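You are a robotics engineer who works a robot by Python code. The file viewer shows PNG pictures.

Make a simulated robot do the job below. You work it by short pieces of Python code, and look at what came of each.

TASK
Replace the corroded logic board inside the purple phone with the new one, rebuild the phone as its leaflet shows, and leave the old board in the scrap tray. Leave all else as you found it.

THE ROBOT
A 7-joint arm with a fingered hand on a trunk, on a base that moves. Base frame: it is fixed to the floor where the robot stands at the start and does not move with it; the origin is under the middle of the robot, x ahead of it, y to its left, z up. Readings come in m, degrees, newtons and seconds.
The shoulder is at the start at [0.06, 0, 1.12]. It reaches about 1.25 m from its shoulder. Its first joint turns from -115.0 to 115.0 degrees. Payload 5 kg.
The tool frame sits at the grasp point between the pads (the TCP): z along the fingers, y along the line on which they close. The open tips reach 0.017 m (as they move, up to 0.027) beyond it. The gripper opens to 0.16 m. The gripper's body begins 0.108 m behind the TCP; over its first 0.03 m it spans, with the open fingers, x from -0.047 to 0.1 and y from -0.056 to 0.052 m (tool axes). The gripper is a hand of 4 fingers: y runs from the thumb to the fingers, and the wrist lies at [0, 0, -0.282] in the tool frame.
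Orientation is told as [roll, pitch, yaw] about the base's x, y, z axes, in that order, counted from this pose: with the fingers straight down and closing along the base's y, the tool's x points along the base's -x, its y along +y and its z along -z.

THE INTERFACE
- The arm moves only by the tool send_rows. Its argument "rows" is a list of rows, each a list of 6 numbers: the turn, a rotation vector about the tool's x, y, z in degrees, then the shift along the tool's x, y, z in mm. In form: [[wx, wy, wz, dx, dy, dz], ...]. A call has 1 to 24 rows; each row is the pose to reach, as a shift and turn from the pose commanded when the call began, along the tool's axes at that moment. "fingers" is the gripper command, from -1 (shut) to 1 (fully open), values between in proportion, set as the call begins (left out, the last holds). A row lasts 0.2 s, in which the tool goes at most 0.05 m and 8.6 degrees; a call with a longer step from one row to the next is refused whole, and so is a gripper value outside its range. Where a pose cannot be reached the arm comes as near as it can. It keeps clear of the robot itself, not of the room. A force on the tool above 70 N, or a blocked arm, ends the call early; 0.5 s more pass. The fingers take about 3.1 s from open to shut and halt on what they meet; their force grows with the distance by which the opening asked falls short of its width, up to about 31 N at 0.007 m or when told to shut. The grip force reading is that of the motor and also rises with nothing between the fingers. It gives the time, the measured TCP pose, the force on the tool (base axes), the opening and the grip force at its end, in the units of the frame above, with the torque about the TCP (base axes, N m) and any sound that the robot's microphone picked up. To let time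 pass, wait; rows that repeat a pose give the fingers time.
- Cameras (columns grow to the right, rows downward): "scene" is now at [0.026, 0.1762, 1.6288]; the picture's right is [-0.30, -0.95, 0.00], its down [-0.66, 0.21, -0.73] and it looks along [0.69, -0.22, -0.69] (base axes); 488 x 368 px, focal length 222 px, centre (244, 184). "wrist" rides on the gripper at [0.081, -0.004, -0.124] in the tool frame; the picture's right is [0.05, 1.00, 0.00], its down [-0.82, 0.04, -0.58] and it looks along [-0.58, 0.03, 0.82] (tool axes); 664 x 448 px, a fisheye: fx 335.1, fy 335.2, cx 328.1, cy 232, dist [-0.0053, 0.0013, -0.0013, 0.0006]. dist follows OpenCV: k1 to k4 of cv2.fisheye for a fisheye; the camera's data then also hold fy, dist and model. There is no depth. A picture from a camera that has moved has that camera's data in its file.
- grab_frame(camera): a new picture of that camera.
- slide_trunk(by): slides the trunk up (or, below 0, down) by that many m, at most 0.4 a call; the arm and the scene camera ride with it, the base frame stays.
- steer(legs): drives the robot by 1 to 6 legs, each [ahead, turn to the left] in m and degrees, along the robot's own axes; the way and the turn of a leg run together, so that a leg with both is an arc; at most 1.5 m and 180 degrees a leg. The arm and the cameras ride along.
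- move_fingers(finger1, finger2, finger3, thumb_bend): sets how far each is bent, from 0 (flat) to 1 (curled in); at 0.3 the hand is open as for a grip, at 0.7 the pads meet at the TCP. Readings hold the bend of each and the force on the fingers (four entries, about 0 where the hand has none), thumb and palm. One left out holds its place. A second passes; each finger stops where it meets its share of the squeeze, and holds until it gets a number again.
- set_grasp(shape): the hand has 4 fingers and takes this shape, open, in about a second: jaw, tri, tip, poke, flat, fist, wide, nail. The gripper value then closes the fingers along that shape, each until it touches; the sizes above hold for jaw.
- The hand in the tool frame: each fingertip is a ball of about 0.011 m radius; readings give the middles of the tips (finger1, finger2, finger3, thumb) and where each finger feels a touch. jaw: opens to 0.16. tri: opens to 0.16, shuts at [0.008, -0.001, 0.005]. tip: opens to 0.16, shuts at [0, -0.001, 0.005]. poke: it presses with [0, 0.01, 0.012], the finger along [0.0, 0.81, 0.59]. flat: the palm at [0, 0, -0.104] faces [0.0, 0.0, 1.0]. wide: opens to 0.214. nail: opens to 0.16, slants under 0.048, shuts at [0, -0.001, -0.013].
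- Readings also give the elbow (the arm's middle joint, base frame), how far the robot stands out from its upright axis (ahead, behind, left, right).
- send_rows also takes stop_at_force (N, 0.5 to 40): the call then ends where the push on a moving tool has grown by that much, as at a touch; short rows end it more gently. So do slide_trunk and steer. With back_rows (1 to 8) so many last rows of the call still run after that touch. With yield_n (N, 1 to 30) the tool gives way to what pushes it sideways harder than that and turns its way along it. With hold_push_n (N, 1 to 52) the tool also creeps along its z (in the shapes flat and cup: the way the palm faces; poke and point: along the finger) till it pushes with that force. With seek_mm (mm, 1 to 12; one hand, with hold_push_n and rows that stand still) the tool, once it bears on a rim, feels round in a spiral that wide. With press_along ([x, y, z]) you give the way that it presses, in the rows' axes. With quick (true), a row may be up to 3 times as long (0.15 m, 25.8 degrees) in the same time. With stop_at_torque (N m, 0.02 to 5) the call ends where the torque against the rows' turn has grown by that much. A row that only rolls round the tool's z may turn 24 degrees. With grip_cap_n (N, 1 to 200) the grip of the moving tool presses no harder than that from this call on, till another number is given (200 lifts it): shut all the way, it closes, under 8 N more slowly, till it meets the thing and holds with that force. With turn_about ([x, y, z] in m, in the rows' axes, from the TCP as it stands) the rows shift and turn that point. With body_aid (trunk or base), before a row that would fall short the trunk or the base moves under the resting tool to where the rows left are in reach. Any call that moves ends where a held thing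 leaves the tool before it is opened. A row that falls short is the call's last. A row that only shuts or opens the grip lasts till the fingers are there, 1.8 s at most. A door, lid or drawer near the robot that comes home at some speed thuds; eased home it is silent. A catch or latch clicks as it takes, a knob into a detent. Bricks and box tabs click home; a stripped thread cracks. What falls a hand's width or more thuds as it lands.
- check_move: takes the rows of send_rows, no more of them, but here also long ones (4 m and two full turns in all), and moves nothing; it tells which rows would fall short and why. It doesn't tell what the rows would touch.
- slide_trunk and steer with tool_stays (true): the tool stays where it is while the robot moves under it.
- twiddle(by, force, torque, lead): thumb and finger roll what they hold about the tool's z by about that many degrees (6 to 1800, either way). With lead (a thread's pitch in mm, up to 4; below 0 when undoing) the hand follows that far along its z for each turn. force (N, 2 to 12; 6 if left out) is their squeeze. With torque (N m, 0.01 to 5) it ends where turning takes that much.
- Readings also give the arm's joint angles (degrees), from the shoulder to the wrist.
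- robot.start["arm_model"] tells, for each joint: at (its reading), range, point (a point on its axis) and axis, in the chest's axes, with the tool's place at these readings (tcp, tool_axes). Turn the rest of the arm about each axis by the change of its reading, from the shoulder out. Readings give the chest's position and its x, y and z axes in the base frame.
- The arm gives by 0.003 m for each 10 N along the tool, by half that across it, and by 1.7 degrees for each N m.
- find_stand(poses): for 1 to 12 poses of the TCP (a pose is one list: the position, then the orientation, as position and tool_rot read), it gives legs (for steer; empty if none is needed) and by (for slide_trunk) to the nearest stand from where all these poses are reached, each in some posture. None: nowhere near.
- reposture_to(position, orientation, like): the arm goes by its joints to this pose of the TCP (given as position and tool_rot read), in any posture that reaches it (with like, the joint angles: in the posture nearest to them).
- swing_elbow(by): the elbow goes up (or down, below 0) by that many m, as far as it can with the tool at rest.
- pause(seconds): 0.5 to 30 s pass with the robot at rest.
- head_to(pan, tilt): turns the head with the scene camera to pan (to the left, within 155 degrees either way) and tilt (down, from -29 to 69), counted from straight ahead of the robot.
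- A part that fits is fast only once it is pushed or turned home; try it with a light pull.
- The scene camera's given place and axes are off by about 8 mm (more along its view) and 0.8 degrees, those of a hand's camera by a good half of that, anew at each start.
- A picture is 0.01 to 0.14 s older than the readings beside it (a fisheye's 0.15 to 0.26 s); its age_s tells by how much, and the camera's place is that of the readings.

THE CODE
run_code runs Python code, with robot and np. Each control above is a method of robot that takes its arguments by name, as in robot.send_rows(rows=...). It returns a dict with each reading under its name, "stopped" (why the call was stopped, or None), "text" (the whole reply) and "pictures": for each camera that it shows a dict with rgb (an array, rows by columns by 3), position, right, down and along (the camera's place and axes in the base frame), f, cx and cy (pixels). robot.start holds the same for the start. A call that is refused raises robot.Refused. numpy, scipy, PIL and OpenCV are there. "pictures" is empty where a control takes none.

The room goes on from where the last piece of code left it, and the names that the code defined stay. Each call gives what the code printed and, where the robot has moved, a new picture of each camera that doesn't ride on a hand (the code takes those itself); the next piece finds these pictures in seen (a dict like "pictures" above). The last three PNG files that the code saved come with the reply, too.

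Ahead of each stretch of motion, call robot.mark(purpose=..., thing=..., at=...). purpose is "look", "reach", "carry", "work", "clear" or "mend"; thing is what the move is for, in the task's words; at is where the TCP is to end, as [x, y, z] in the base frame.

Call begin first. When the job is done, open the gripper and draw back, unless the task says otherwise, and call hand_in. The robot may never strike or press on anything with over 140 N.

Request:
begin()

```text
The code runs in /workdir/runs/start0.
clock: 0.0
position: [0.564, 0.3012, 1.075]
tool_rot: [0.0, 0.0, -0.1]
force: [0.0, 0.5, -0.2]
ft_torque: [0.02, -0.03, 0.01]
width: 0.1601
finger_force: 0.1
shape: jaw
bend: [0.3, 0.3, 0.3, 0.3]
finger forces: [0.0, 0.1, 0.1, 0.0, 0.1, 0.1]
fingertips: [[0.0305, 0.0898, 0.0071], [0.0, 0.0899, 0.0071], [-0.0302, 0.09, 0.0073], [0.0003, -0.0922, 0.0032]]
joint angles: [-7.8, 18.4, 27.7, 108.4, -10.2, 55.7, -49.9]
elbow: [0.2498, 0.0448, 1.58]
trunk travel left (down, up): [-0.475, 0.515]
robot x, y, heading: [0.0035, -0.001, -0.2]
stands out: [0.631, 0.31, 0.404, 0.35]
chest position: [-0.0002, -0.0002, 1.1198]
chest axes: [[1.0, 0.0, -0.0001], [0.0, 1.0, -0.0002], [0.0001, 0.0002, 1.0]]
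head pan, tilt: [-17.7, 43.5]
at 0 s; pictures: scene
```

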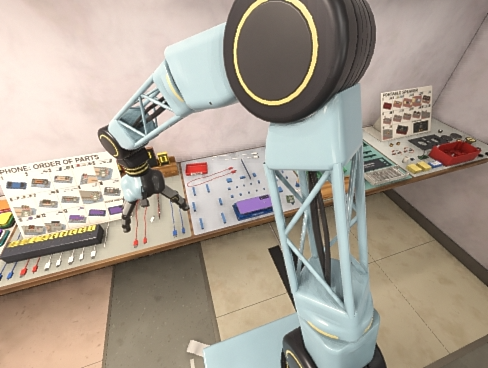

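```python
from PIL import Image
import cv2, json
print(robot.start.keys())
print(robot.start['arm_model'])
print(robot.start['text'])
def save(p,name,scale=1):
    im=Image.fromarray(p['rgb'])
    if scale!=1: im=im.resize((int(im.width*scale),int(im.height*scale)),Image.LANCZOS)
    im.save(name)
r=robot.grab_frame(camera='scene'); print(r['text']); ps=r['pictures']['scene']
save(ps,'s.png',3)
r=robot.grab_frame(camera='wrist'); print(r['text']); pw=r['pictures']['wrist']
save(pw,'w.png',2)
print({k:v for k,v in pw.items() if k!='rgb'})
print({k:v for k,v in ps.items() if k!='rgb'})
```

```text
dict_keys(['stopped', 'text', 'clock', 'position', 'tool_rot', 'force', 'ft_torque', 'width', 'finger_force', 'shape', 'bend', 'finger forces', 'fingertips', 'joint angles', 'elbow', 'trunk travel left (down, up)', 'robot x, y, heading', 'stands out', 'chest position', 'chest axes', 'head pan, tilt', 'pictures', 'arm_model'])
{'at': [-7.85, 18.35, 27.71, 108.4, -10.21, 55.66, -49.85], 'range': [[-112.0, 112.0], [-18.0, 155.0], [-147.0, 147.0], [2.0, 147.0], [-164.0, 164.0], [-115.0, 115.0], [-172.0, 172.0]], 'point': [[0.0599, -0.0002, -0.0999], [0.0599, -0.0002, 0.0001], [0.1066, 0.0062, 0.1422], [0.2488, 0.046, 0.4619], [0.3652, 0.1341, 0.4138], [0.563, 0.301, 0.2371], [0.563, 0.301, 0.1671]], 'axis': [[0.0001, 0.0002, -1.0], [-0.1365, 0.9906, 0.0002], [0.3118, 0.0428, 0.9492], [-0.5581, 0.8167, 0.1465], [0.6312, 0.5325, -0.5639], [-0.6447, 0.7644, 0.0001], [0.0001, 0.0002, -1.0]], 'slides': [False, False, False, False, False, False, False], 'tcp': [0.563, 0.3011, -0.0446], 'tool_axes': [[-1.0, 0.0001, -0.0001], [0.0001, 1.0, 0.0002], [0.0001, 0.0002, -1.0]]}
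clock: 0.0
position: [0.564, 0.3012, 1.075]
tool_rot: [0.0, 0.0, -0.1]
force: [0.0, 0.5, -0.2]
ft_torque: [0.02, -0.03, 0.01]
width: 0.1601
finger_force: 0.1
shape: jaw
bend: [0.3, 0.3, 0.3, 0.3]
finger forces: [0.0, 0.1, 0.1, 0.0, 0.1, 0.1]
fingertips: [[0.0305, 0.0898, 0.0071], [0.0, 0.0899, 0.0071], [-0.0302, 0.09, 0.0073], [0.0003, -0.0922, 0.0032]]
joint angles: [-7.8, 18.4, 27.7, 108.4, -10.2, 55.7, -49.9]
elbow: [0.2498, 0.0448, 1.58]
trunk travel left (down, up): [-0.475, 0.515]
robot x, y, heading: [0.0035, -0.001, -0.2]
stands out: [0.631, 0.31, 0.404, 0.35]
chest position: [-0.0002, -0.0002, 1.1198]
chest axes: [[1.0, 0.0, -0.0001], [0.0, 1.0, -0.0002], [0.0001, 0.0002, 1.0]]
head pan, tilt: [-17.7, 43.5]
taken
taken
{'position': array([0.4809, 0.2963, 1.1988]), 'right': array([-5.160e-02,  9.987e-01, -8.000e-04]), 'down': array([0.8145, 0.0426, 0.5786]), 'along': array([ 0.5779,  0.0292, -0.8156]), 'f': 335.1, 'cx': 328.1, 'cy': 232.0, 'fy': 335.2, 'dist': array([-0.0053,  0.0013, -0.0013,  0.0006]), 'model': 'fisheye', 'age_s': 0.187}
{'position': array([0.026 , 0.1762, 1.6288]), 'right': array([-3.038e-01, -9.527e-01,  2.000e-04]), 'down': array([-0.656 ,  0.209 , -0.7253]), 'along': array([ 0.6909, -0.2205, -0.6885]), 'f': 222.4, 'cx': 244.0, 'cy': 184.0, 'age_s': 0.022}
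at 0 s; pictures: s.png, w.png
```

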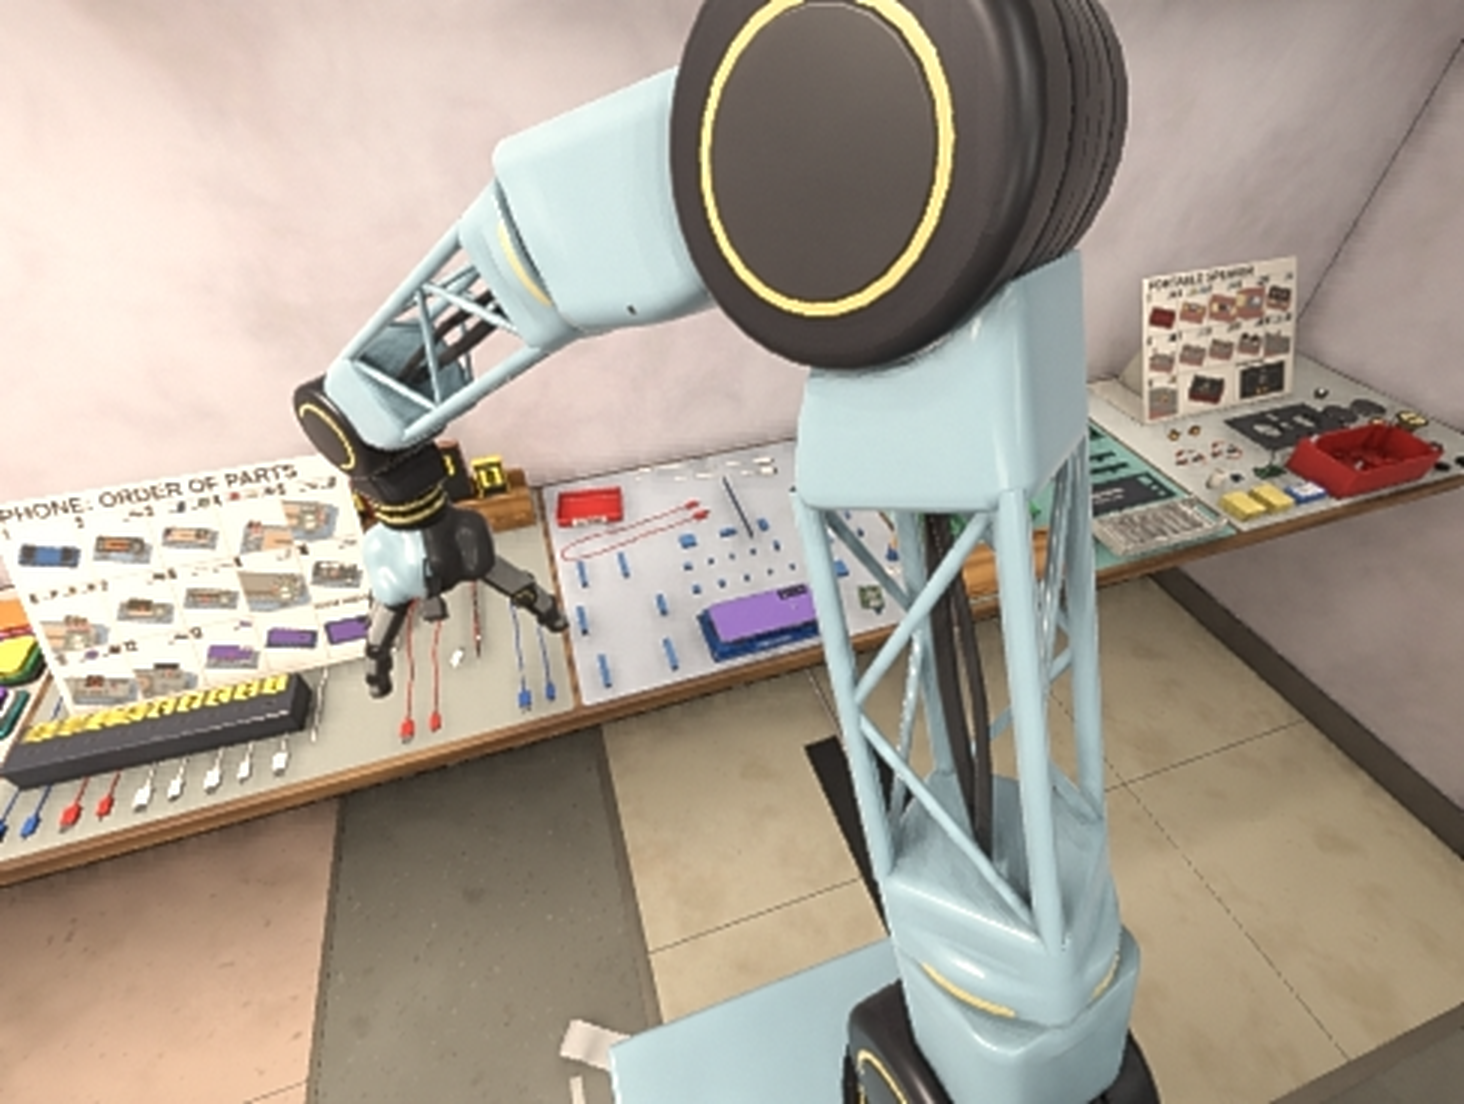

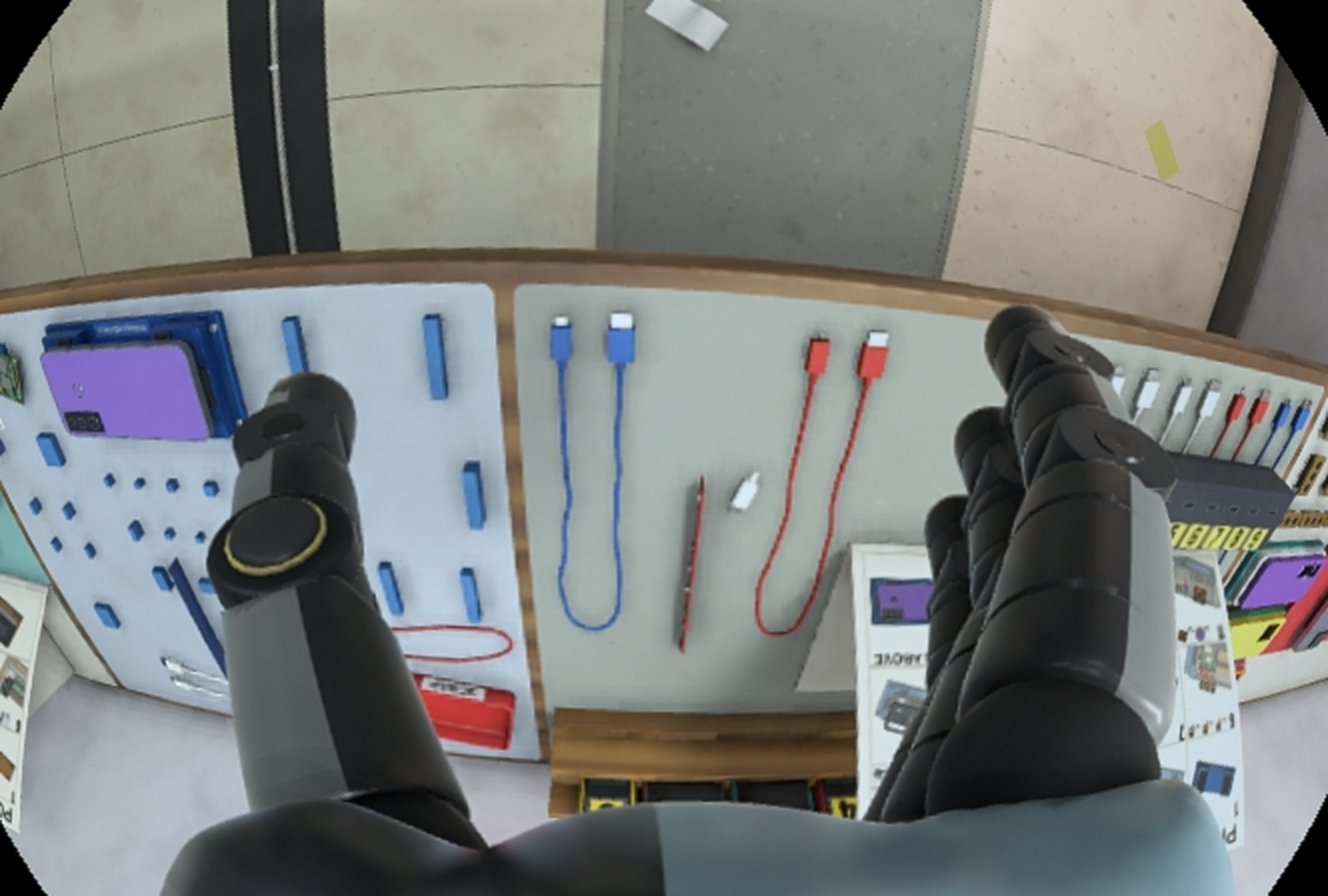

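```python
from scipy.spatial.transform import Rotation as Rot
def camR(p): return np.array([p['right'],p['down'],p['along']],float).T
def ray(p,u,v):
    if p.get('model')=='fisheye':
        K=np.array([[p['f'],0,p['cx']],[0,p['fy'],p['cy']],[0,0,1.]])
        x=(u-p['cx'])/p['f']; y=(v-p['cy'])/p['fy']; td=np.hypot(x,y); t=td
        k=p['dist']
        for _ in range(10):
            t=td/(1+k[0]*t**2+k[1]*t**4+k[2]*t**6+k[3]*t**8)
        d=np.array([np.sin(t)*x/max(td,1e-9),np.sin(t)*y/max(td,1e-9),np.cos(t)])
    else:
        d=np.array([(u-p['cx'])/p['f'],(v-p['cy'])/p['f'],1.]); d/=np.linalg.norm(d)
    return np.array(p['position'],float), camR(p)@d
def proj(p,P):
    P=np.asarray(P,float); q=(P-np.array(p['position']))@camR(p)
    if p.get('model')=='fisheye':
        r=np.hypot(q[...,0],q[...,1]); t=np.arctan2(r,q[...,2]); k=p['dist']
        td=t*(1+k[0]*t**2+k[1]*t**4+k[2]*t**6+k[3]*t**8); s=td/np.maximum(r,1e-12)
        return np.stack([p['cx']+p['f']*q[...,0]*s,p['cy']+p['fy']*q[...,1]*s],-1)
    z=np.where(q[...,2]>1e-6,q[...,2],1e-6)
    return np.stack([p['cx']+p['f']*q[...,0]/z,p['cy']+p['f']*q[...,1]/z],-1)
def onz(p,u,v,z):
    o,d=ray(p,u,v); return o+d*(z-o[2])/d[2]
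def tri(obs):
    A=np.zeros((3,3));b=np.zeros(3)
    rs=[ray(*o) for o in obs]
    for o,d in rs:
        M=np.eye(3)-np.outer(d,d);A+=M;b+=M@o
    X=np.linalg.solve(A,b)
    return X,[float(np.linalg.norm(np.cross(X-o,d))) for o,d in rs]
np.set_printoptions(precision=4,suppress=True,linewidth=150)
for nm,a,b in [('blueplug',(524/3,700/3),(621/2,343/2)),('redplug',(407/3,730/3),(873/2,360/2)),('rest',(604/3,668/3),(434/2,355/2)),('white',(457/3,657/3),(745/2,492/2)),('board',(872/3,598/3),(5/2,372/2)),('phone fl',(718/3,643/3),(183/2,343/2)),('leaf br',(365/3,655/3),(852/2,545/2))]:
    print(nm,tri([(ps,*a),(pw,*b)]))
```

```text
blueplug (array([0.6678, 0.2903, 0.7866]), [0.009937623177432506, 0.009937737027338455])
redplug (array([0.6992, 0.4799, 0.7346]), [0.0002652664509680468, 0.0002666856568362094])
rest (array([0.6582, 0.1705, 0.8291]), [0.008113676951969266, 0.00811378374229602])
white (array([0.8817, 0.4137, 0.6697]), [0.008444690888851577, 0.008444974967194261])
board (array([ 0.6597, -0.2637,  0.8366]), [0.007588546545370037, 0.007588621036699069])
phone fl (array([0.6276, 0.0047, 0.8645]), [0.009823346786291418, 0.009823514336250845])
leaf br (array([ 1.6219,  0.8794, -0.0689]), [0.009332749774087075, 0.00933338879697931])
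at 0 s; pictures: none, as the robot has not moved
```

```python
for z in (0.80,0.83,0.86):
    print(z)
    for nm,a in [('leaf br',(365,657)),('leaf bl',(68,708)),('phone fl',(718,643)),('phone bl',(708,607)),('tray',(590,507)),('edge',(580,712)),('edge2',(0,868)),('back',(545,488)),('board',(872,598)),('blueplug',(524,700)),('rest',(604,668))]:
        print(nm,onz(ps,a[0]/3,a[1]/3,z))
    for nm,a in [('w blueplug',(621,343)),('w rest',(434,355)),('w edge',(505,265)),('w back',(545,760)),('w tray',(470,715)),('w board',(5,372))]:
        print(nm,onz(pw,a[0]/2,a[1]/2,z))
im=Image.fromarray(ps['rgb']).crop((0,140,140,260)).resize((1260,1080),Image.BICUBIC); im.save('a.png')
im=Image.fromarray(ps['rgb']).crop((170,135,330,255)).resize((1440,1080),Image.BICUBIC); im.save('b.png')
```

```text
0.8
leaf br [0.8053 0.5235 0.8   ]
leaf bl [0.837 0.926 0.8  ]
phone fl [ 0.6657 -0.0048  0.8   ]
phone bl [ 0.7434 -0.011   0.8   ]
tray [1.0624 0.135  0.8   ]
edge [0.6053 0.221  0.8   ]
edge2 [0.5989 0.9179 0.8   ]
back [1.1494 0.2116 0.8   ]
board [ 0.6791 -0.2795  0.8   ]
blueplug [0.6505 0.2961 0.8   ]
rest [0.6722 0.1748 0.8   ]
w blueplug [0.6678 0.2826 0.8   ]
w rest [0.6803 0.1543 0.8   ]
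w edge [0.6156 0.2079 0.8   ]
w back [1.2037 0.2002 0.8   ]
w tray [1.1142 0.1224 0.8   ]
w board [ 0.6866 -0.3309  0.8   ]
0.83
leaf br [0.7771 0.511  0.83  ]
leaf bl [0.8077 0.8989 0.83  ]
phone fl [0.6426 0.0017 0.83  ]
phone bl [ 0.7175 -0.0042  0.83  ]
tray [1.0248 0.1364 0.83  ]
edge [0.5843 0.2194 0.83  ]
edge2 [0.5782 0.891  0.83  ]
back [1.1087 0.2104 0.83  ]
board [ 0.6555 -0.263   0.83  ]
blueplug [0.6279 0.2917 0.83  ]
rest [0.6488 0.1748 0.83  ]
w blueplug [0.6538 0.2836 0.83  ]
w rest [0.6653 0.165  0.83  ]
w edge [0.6055 0.2146 0.83  ]
w back [1.1493 0.2074 0.83  ]
w tray [1.0665 0.1355 0.83  ]
w board [ 0.6711 -0.2837  0.83  ]
0.86
leaf br [0.7488 0.4984 0.86  ]
leaf bl [0.7783 0.8717 0.86  ]
phone fl [0.6194 0.0083 0.86  ]
phone bl [0.6915 0.0026 0.86  ]
tray [0.9873 0.1379 0.86  ]
edge [0.5633 0.2178 0.86  ]
edge2 [0.5574 0.8642 0.86  ]
back [1.068  0.2091 0.86  ]
board [ 0.6318 -0.2465  0.86  ]
blueplug [0.6053 0.2874 0.86  ]
rest [0.6254 0.1749 0.86  ]
w blueplug [0.6397 0.2847 0.86  ]
w rest [0.6503 0.1757 0.86  ]
w edge [0.5953 0.2212 0.86  ]
w back [1.095  0.2146 0.86  ]
w tray [1.0189 0.1486 0.86  ]
w board [ 0.6556 -0.2365  0.86  ]
at 0 s; pictures: a.png, b.png
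```

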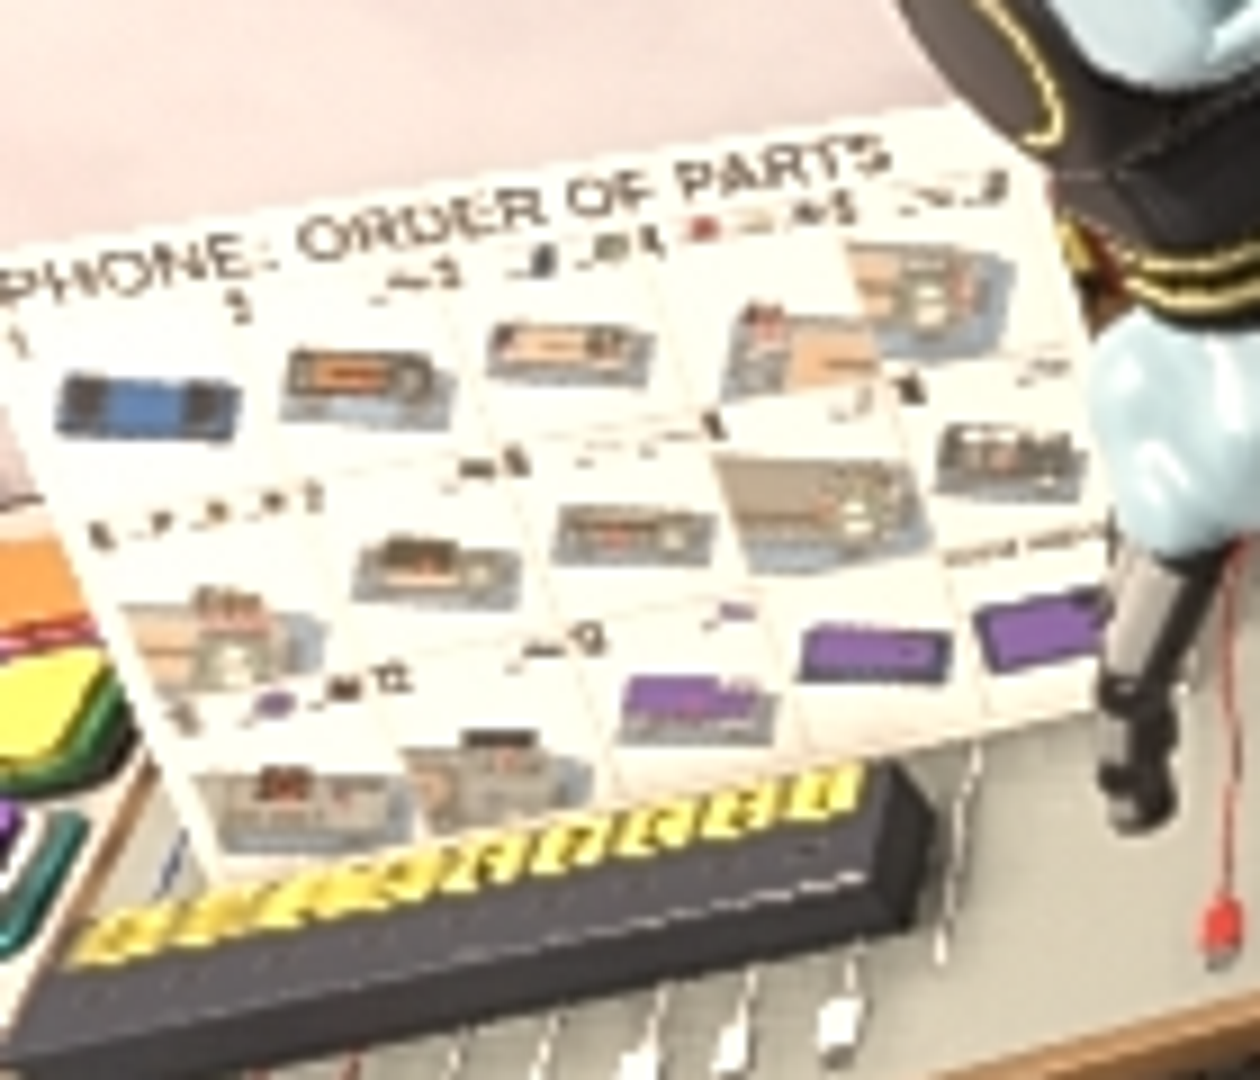

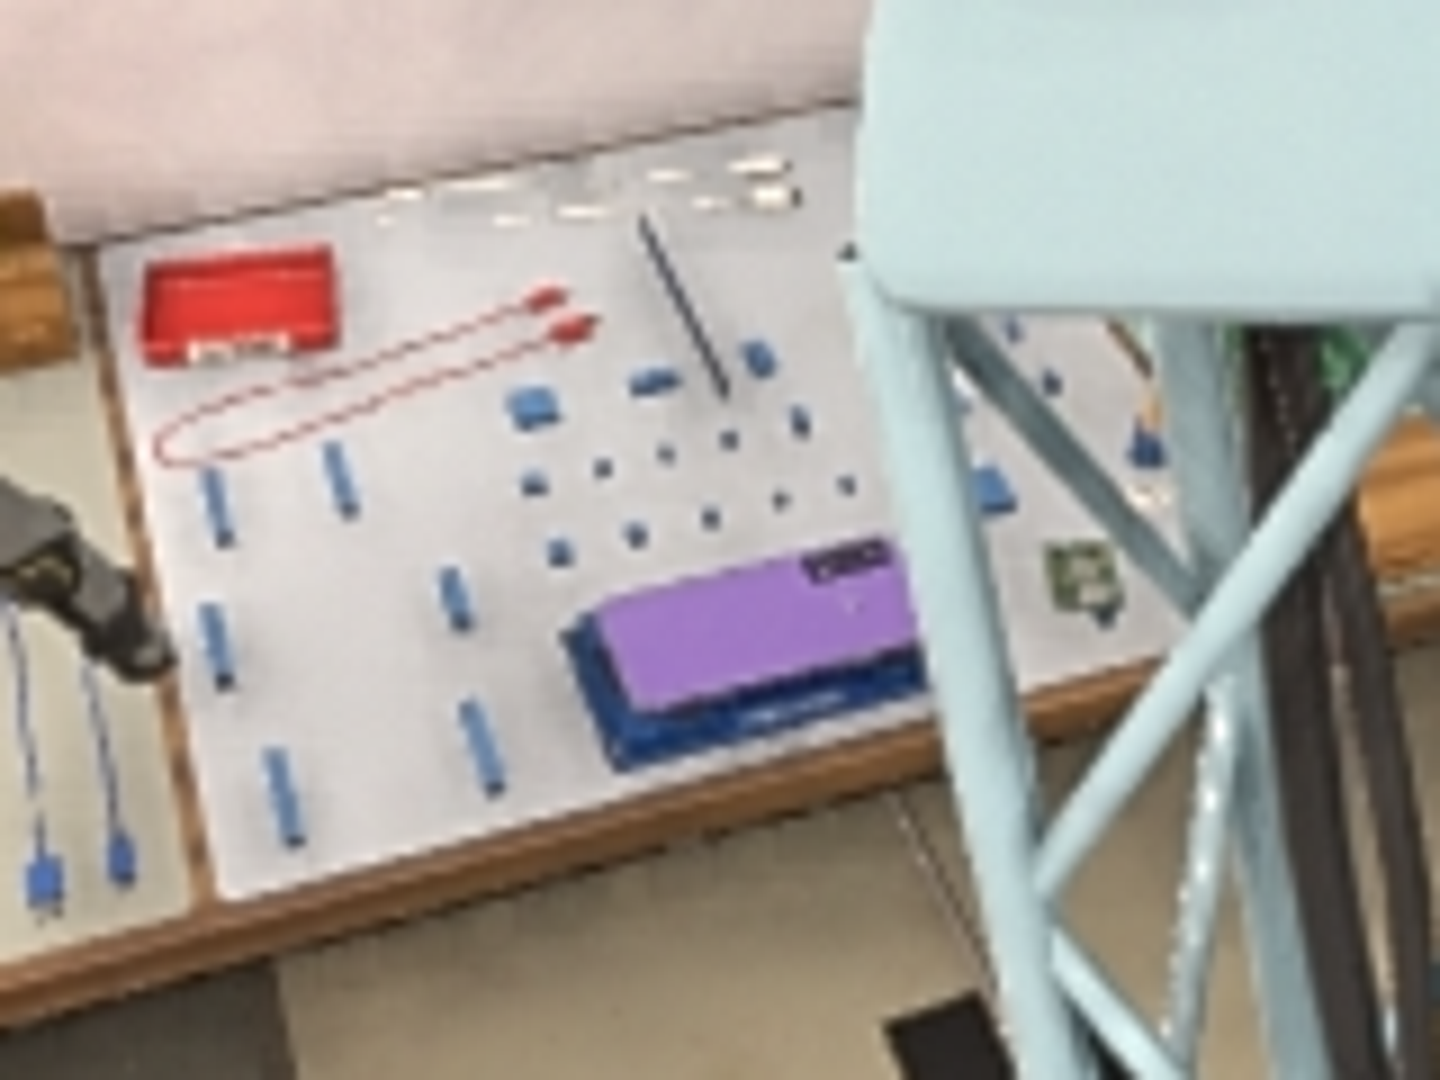

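```python
R0=np.diag([-1.,1,-1])
def Rof(rpy): return Rot.from_euler('xyz',rpy,degrees=True).as_matrix()@R0
def rpyof(R): return Rot.from_matrix(R@R0).as_euler('xyz',degrees=True)
class St: pass
S=St(); S.p=np.array(robot.start['position'],float); S.R=Rof([0,0,0]); S.last=robot.start
S.log=[]
def show(r,extra=()):
    ks=['stopped','position','tool_rot','force','width','finger_force']+list(extra)
    print({k:r.get(k) for k in ks})
    for l in r['text'].split('\n'):
        if not any(l.startswith(k) for k in ['clock','position','tool_rot','force:','ft_torque','width','finger_force','shape','bend','finger forces','fingertips','joint angles','elbow','trunk travel','robot x','stands out','chest','head pan']):
            print('  >',l)
def rows_for(poses,p0=None,Rr=None):
    p0=S.p if p0 is None else p0; Rr=S.R if Rr is None else Rr
    return [list(map(float,np.r_[np.degrees(Rot.from_matrix(Rr.T@R).as_rotvec()),1000*(Rr.T@(np.asarray(p)-p0))])) for p,R in poses]
def path(wps,v=0.04,w=7.0,ease=True,p0=None,Rr=None,smooth=0.0):
    """wps: list of (p,R); returns row poses with eased speed"""
    P=[np.array(S.p if p0 is None else p0,float)]+[np.array(a[0],float) for a in wps]; Rs=[S.R if Rr is None else Rr]
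    for a in wps: Rs.append(Rs[-1] if a[1] is None else a[1])
    L=[]
    for i in range(len(wps)):
        vv=wps[i][2] if len(wps[i])>2 else v
        L.append(max(np.linalg.norm(P[i+1]-P[i])/vv,np.degrees(Rot.from_matrix(Rs[i].T@Rs[i+1]).magnitude())/w,1e-6))
    C=np.r_[0,np.cumsum(L)];T=C[-1]
    n=int(np.ceil(T+(1.0 if ease and T>1.5 else 0)-1e-6)); n=max(n,1)
    wts=np.ones(n)
    if ease and n>=3: wts[0]=0.55;wts[-1]=0.45
    s=np.cumsum(wts)/wts.sum()*T
    out=[]
    for x in s:
        i=min(np.searchsorted(C,x,side='left')-1,len(wps)-1);i=max(i,0);t=min(1,(x-C[i])/L[i])
        rv=Rot.from_matrix(Rs[i].T@Rs[i+1]).as_rotvec()
        out.append((P[i]+(P[i+1]-P[i])*t,Rs[i]@Rot.from_rotvec(rv*t).as_matrix()))
    return out
def send(poses,quiet=False,**kw):
    r=None
    for i in range(0,len(poses),24):
        ch=poses[i:i+24]
        r=robot.send_rows(rows=rows_for(ch),**kw); S.last=r
        S.log.append((ch[-1],kw,{k:v for k,v in r.items() if k!='pictures'}))
        if r['stopped'] or 'hold_push_n' in kw or 'yield_n' in kw:
            S.p=np.array(r['position'],float);S.R=Rof(r['tool_rot']) if ('yield_n' in kw or r['stopped'] and np.degrees(Rot.from_matrix(S.R.T@ch[-1][1]).magnitude())>0.3) else ch[-1][1]
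            if r['stopped']: break
        else: S.p=np.array(ch[-1][0],float);S.R=ch[-1][1]
    if not quiet: show(r)
    return r
def go(p,rpy=None,v=0.04,w=7.0,via=(),**kw):
    R=S.R if rpy is None else (Rof(rpy) if np.ndim(rpy)==1 else rpy)
    return send(path(list(via)+[(p,R)],v,w),**kw)
def chk(p,rpy):
    r=robot.check_move(rows=rows_for([(np.array(p),Rof(rpy))])); print(r['text'])
PICS={}
def wrist(name=None):
    r=robot.grab_frame(camera='wrist'); p=r['pictures']['wrist']; p['tcp']=S.last['position'];p['rot']=S.last['tool_rot']
    if name: PICS[name]=p
    return p
def up(p,name,scale=2):
    im=Image.fromarray(p['rgb'][::-1,::-1]); im=im.resize((int(im.width*scale),int(im.height*scale)),Image.LANCZOS); im.save(name)
o,d=ray(ps,340/3,455/3)
for y in (0.50,0.52,0.53): print(o+d*(y-o[1])/d[1])
o,d=ray(ps,-8/3,503/3)
for y in (0.9,0.92,0.93): print(o+d*(y-o[1])/d[1])
chk([0.72,0.71,0.99],[0,-35,-4])
print(Rof([0,-35,-4]))
```

```text
[1.0374 0.5    1.0174]
[1.0999 0.52   0.9796]
[1.1312 0.53   0.9608]
[0.9749 0.9    1.0684]
[1.0011 0.92   1.053 ]
[1.0142 0.93   1.0452]
every row is in reach
fingertips at the last pose, as now bent (base frame): [[0.705, 0.801, 0.967], [0.729, 0.8, 0.985], [0.754, 0.798, 1.002], [0.715, 0.618, 0.987]]
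[[-0.8172  0.0698  0.5722]
 [ 0.0571  0.9976 -0.04  ]
 [-0.5736  0.     -0.8192]]
at 0 s; pictures: scene
```

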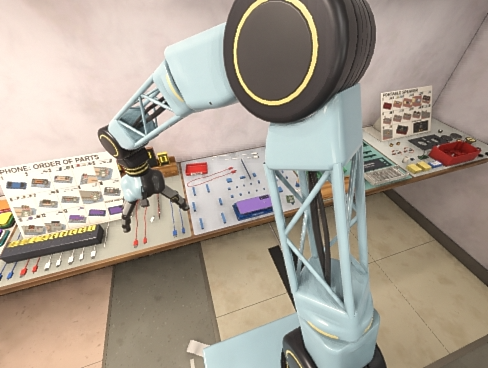

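```python
robot.mark(purpose='look',thing='the phone leaflet',at=[0.74,0.70,1.0])
r=go([0.74,0.70,1.0],[0,-28,0],v=0.045)
p=wrist('leaf1'); up(p,'w.png',2.4)
```

```text
{'stopped': None, 'position': [0.7375, 0.7006, 0.9987], 'tool_rot': [-0.2, -27.7, -0.1], 'force': [-0.4, -0.4, 0.8], 'width': 0.1601, 'finger_force': 0.2}
  > joints allow a turn about the tool's z of: [220.0, -160.0]
at 3 s; pictures: scene, w.png
```

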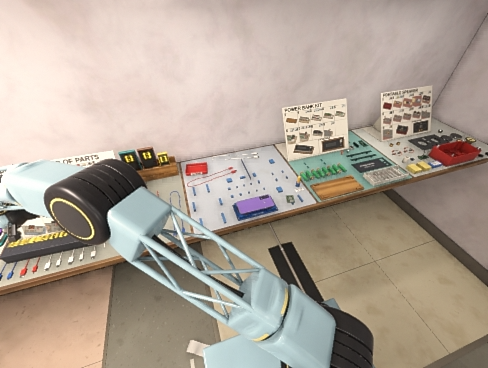

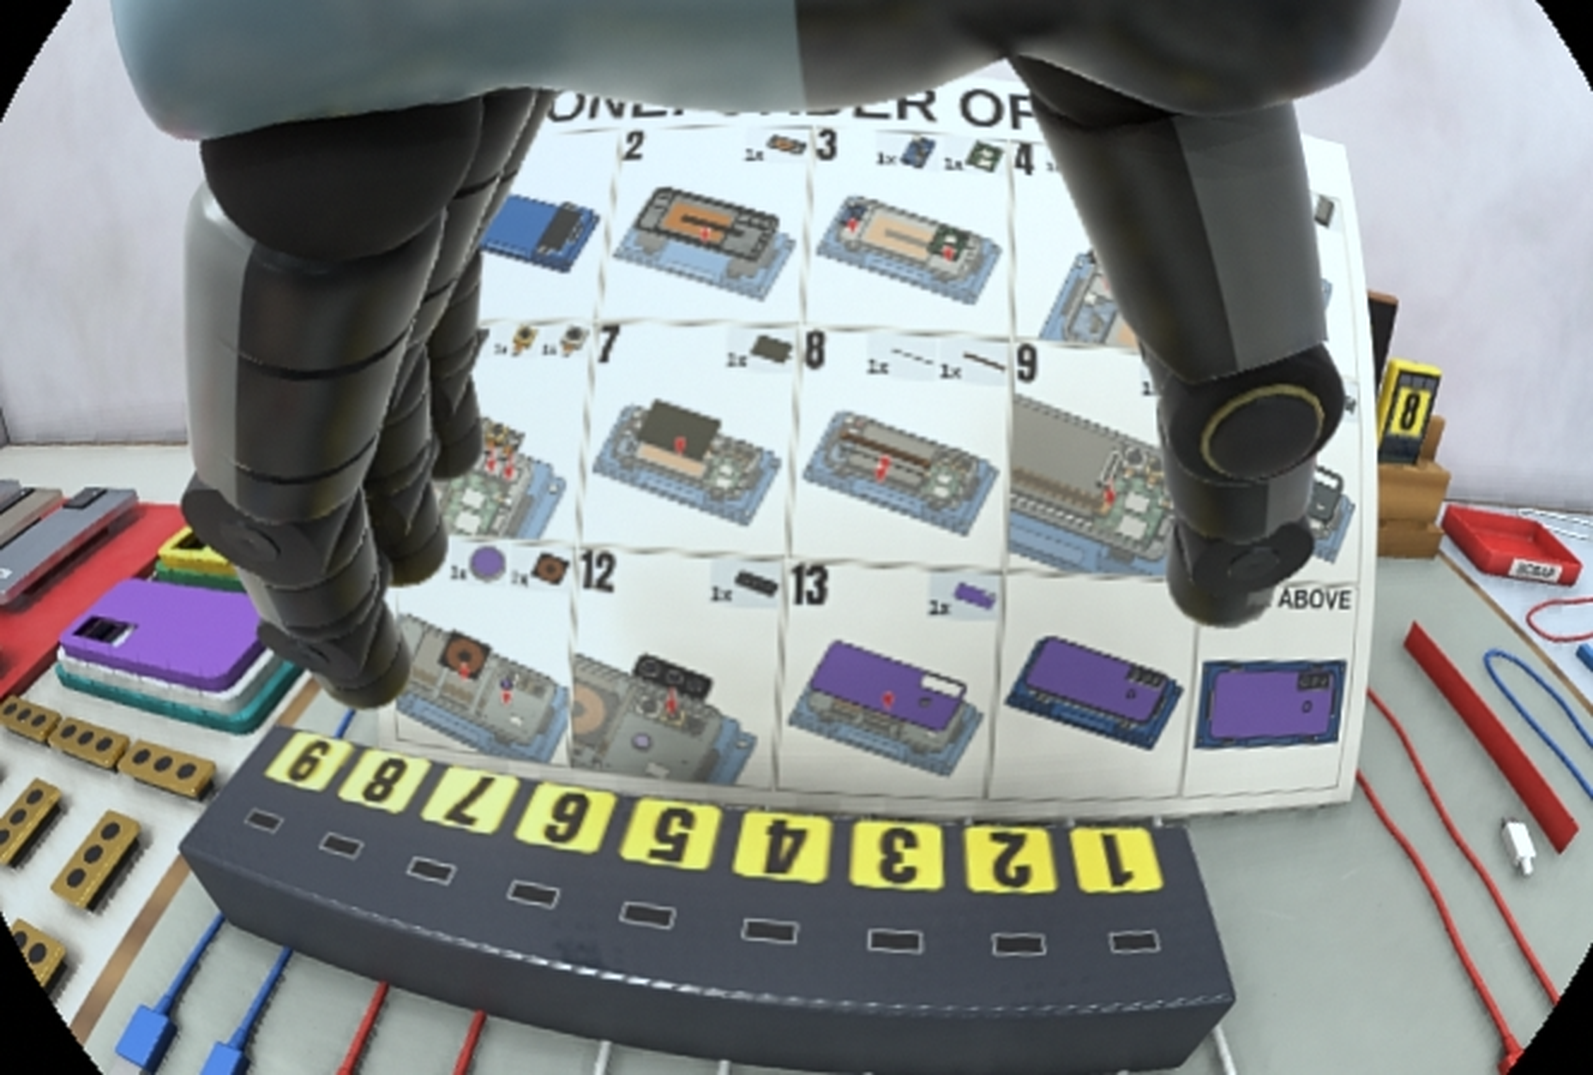

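```python
PICS['scene0']=ps; PICS['scene1']=seen['scene']; PICS['w0']=pw
def fl(u,v,s=2.4): return 663-((u+.5)/s-.5),447-((v+.5)/s-.5)
p=PICS['leaf1']
pts={}
for nm,a,b in [('12',(393,678),(597,572)),('13',(588,637),(810,585)),('2',(238,307),(632,146)),('3',(448,272),(826,145)),('7',(316,497),(608,345)),('9',(712,425),(1026,362)),('ph14',(876,652),(1092,678)),('br',(1095,708),(1350,800))]:
    X,e=tri([(ps,(a[0]+.5)/9-.5,140+(a[1]+.5)/9-.5),(p,*fl(*b))]); pts[nm]=X; print(nm,X,e)
print(tri([(pw,852/2,545/2),(p,*fl(1350,800))]))
print(tri([(pw,745/2,492/2),(p,*fl(1517,843))]))
print(tri([(pw,683/2,650/2),(p,*fl(1412,630))]))
print(tri([(pw,452/2,690/2),(p,*fl(1535,571))]))
im=Image.fromarray(seen['scene']['rgb']).crop((175,135,335,235)).resize((1600,1000),Image.BICUBIC); im.save('b.png')
```

```text
12 [0.7709 0.7486 0.9639] [0.007605674865466774, 0.007605873718108616]
13 [0.8069 0.6969 0.9367] [0.010526448320964442, 0.010526675288745598]
2 [0.8919 0.7717 1.071 ] [0.0025931710229175568, 0.0025946036719803407]
3 [0.8978 0.701  1.0688] [0.0012330617149897535, 0.001235807629735561]
7 [0.8324 0.7625 1.0113] [0.0006613860006500867, 0.0006662035383206064]
9 [0.8596 0.6287 0.997 ] [0.007927300755801498, 0.007927970607035576]
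ph14 [0.8147 0.5978 0.8905] [0.015905516185031325, 0.015906084221148906]
br [0.766  0.5005 0.8693] [0.015223364284270199, 0.015224120952530031]
(array([0.8082, 0.4606, 0.8384]), [0.004000235034121805, 0.0040002592411911035])
(array([0.7651, 0.3721, 0.8356]), [0.005127206521048478, 0.005127242868675716])
(array([0.9284, 0.3419, 0.845 ]), [0.005133670457140772, 0.005133615157501877])
(array([1.0102, 0.1289, 0.8432]), [0.0035466067046901677, 0.003545704145430562])
at 3 s; pictures: b.png
```

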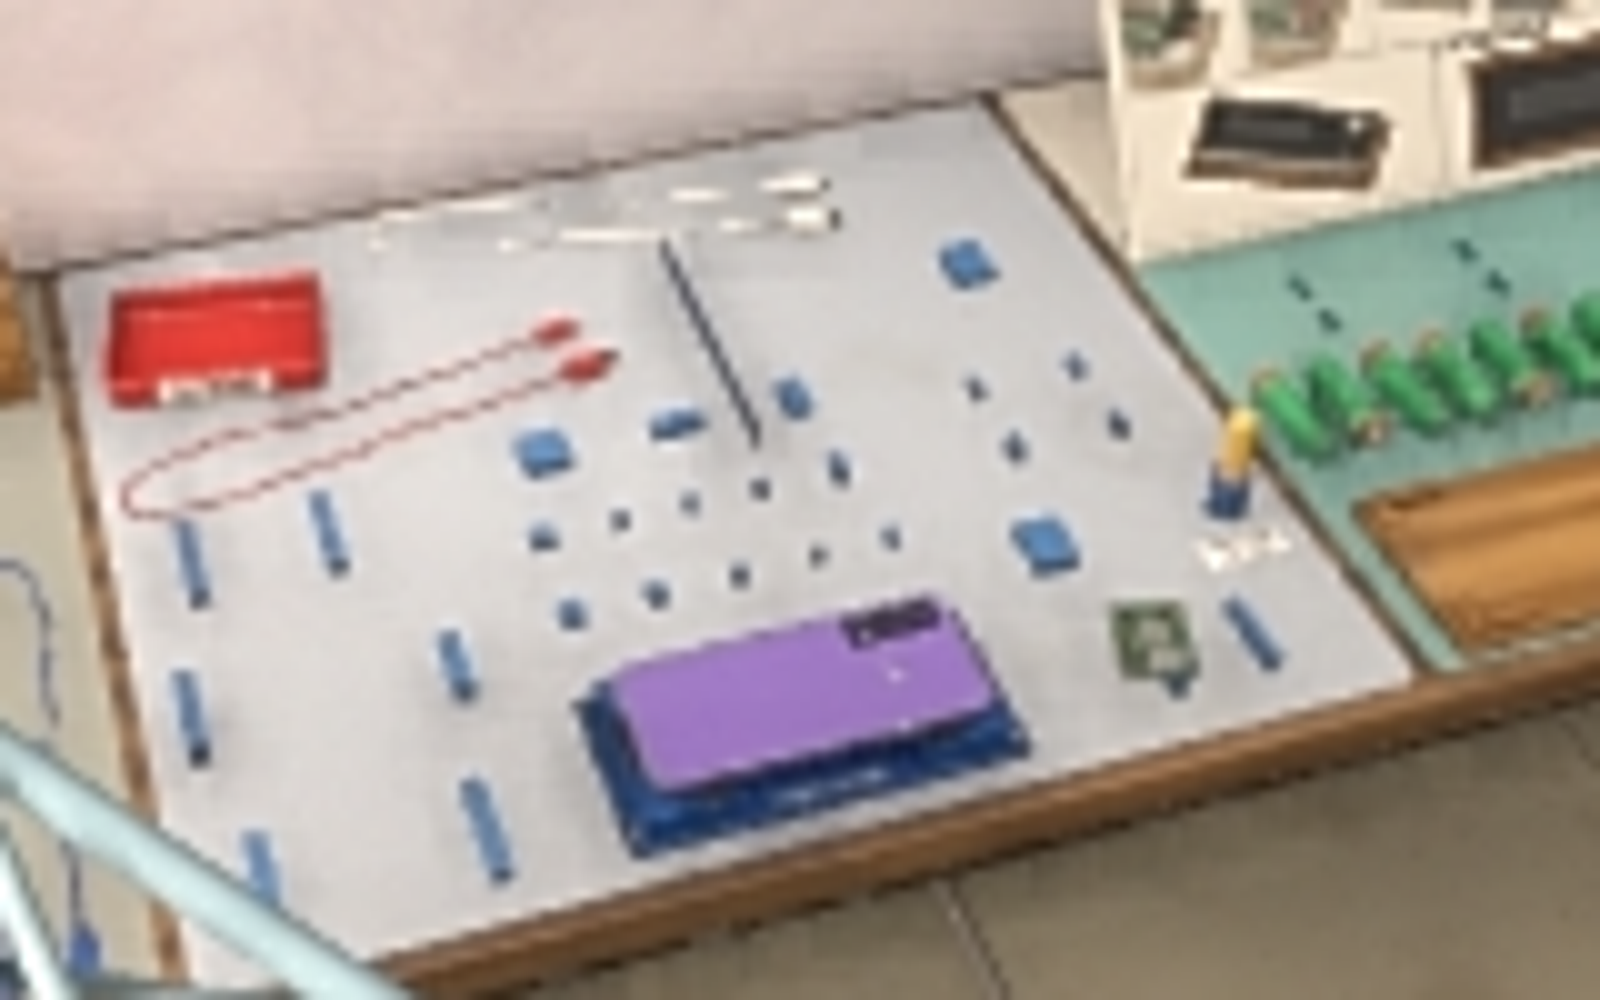

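```python
from scipy.optimize import least_squares
g={(2,2):(806,330),(3,2):(1010,340),(1,2):(597,322),(2,1):(788,553),(3,1):(1002,568),(1,1):(577,541),(4,1):(1201,580),(2,0):(778,787),(3,0):(990,797),(4,0):(1180,797),(2,3):(813,126),(1,3):(620,128),(3,3):(1014,138),(5,0):(1340,786),(5,1):(1358,585)}
p=PICS['leaf1']
def LP(x,a,b):
    yaw,lean=x[3],x[4]
    ex=np.array([np.sin(yaw),-np.cos(yaw),0]); n=np.array([np.cos(yaw),np.sin(yaw),0]); ey=n*np.sin(lean)+np.array([0,0,np.cos(lean)])
    return x[:3]+np.multiply.outer((np.asarray(a)-5)*x[5],ex)+np.multiply.outer(np.asarray(b)*x[6],ey)
def res(x):
    r=[proj(p,LP(x,*k))-np.array(fl(*v)) for k,v in g.items()]
    return np.r_[np.ravel(r),1000*(x[2]-0.845)]
sol=least_squares(res,[0.81,0.47,0.845,0,0.35,0.085,0.085]); xl=sol.x; print(xl,np.abs(sol.fun).max())
for k in [(0,0),(0,3),(5,3),(1,1.5),(4,1.5),(2.5,1.5)]: print(k,LP(xl,*k))
```

```text
[ 0.8176  0.466   0.845  -0.0279  0.5072  0.0819  0.0885] 1.8360427352096167
(0, 0) [0.829  0.8754 0.845 ]
(0, 3) [0.9579 0.8718 1.077 ]
(5, 3) [0.9464 0.4624 1.077 ]
(1, 1.5) [0.8911 0.7917 0.961 ]
(4, 1.5) [0.8843 0.5461 0.961 ]
(2.5, 1.5) [0.8877 0.6689 0.961 ]
at 3 s; pictures: none, as the robot has not moved
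```

```python
CAMP=np.array([0.081,-0.004,-0.124])
def leafview(a,b,dist=0.21):
    n=np.array([-0.874,0.024,0.486]); c=LP(xl,a,b)+n*dist; R=Rof([0,-26,0]); return c-R@CAMP,R
def rect_leaf(p,a0,a1,b0,b1,ppc=420):
    A,B=np.meshgrid(np.linspace(a0,a1,int((a1-a0)*ppc)),np.linspace(b1,b0,int((b1-b0)*ppc*1.08)))
    uv=proj(p,LP(xl,A,B)).astype(np.float32)
    return cv2.remap(p['rgb'],uv[...,0],uv[...,1],cv2.INTER_CUBIC)
def wavg(name=None,n=4):
    ps_=[wrist() for _ in range(n)]; p=dict(ps_[-1]); p['rgb']=np.clip(np.mean([q['rgb'] for q in ps_],0)+.5,0,255).astype(np.uint8)
    if name: PICS[name]=p
    return p
P,R=leafview(0.85,1.95); print(P)
robot.mark(purpose='look',thing='the phone leaflet',at=list(P))
go(P,R); p=wavg('leaf2'); up(p,'w.png',2.4)
Image.fromarray(rect_leaf(p,-0.1,2.1,0,3.1,480)).save('a.png')
```

```text
[0.8544 0.8125 1.0219]
{'stopped': None, 'position': [0.7848, 0.7453, 1.0073], 'tool_rot': [0.0, -27.3, 0.1], 'force': [-0.6, 0.4, -0.1], 'width': 0.1601, 'finger_force': 0.1}
  > out of reach, approached as far as the arm can: row 3 (row 3: the arm is stretched; short by 0.017 m and 0.0 degrees)
  > joints allow a turn about the tool's z of: [210.0, -140.0]
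at 4 s; pictures: scene, w.png, a.png
```

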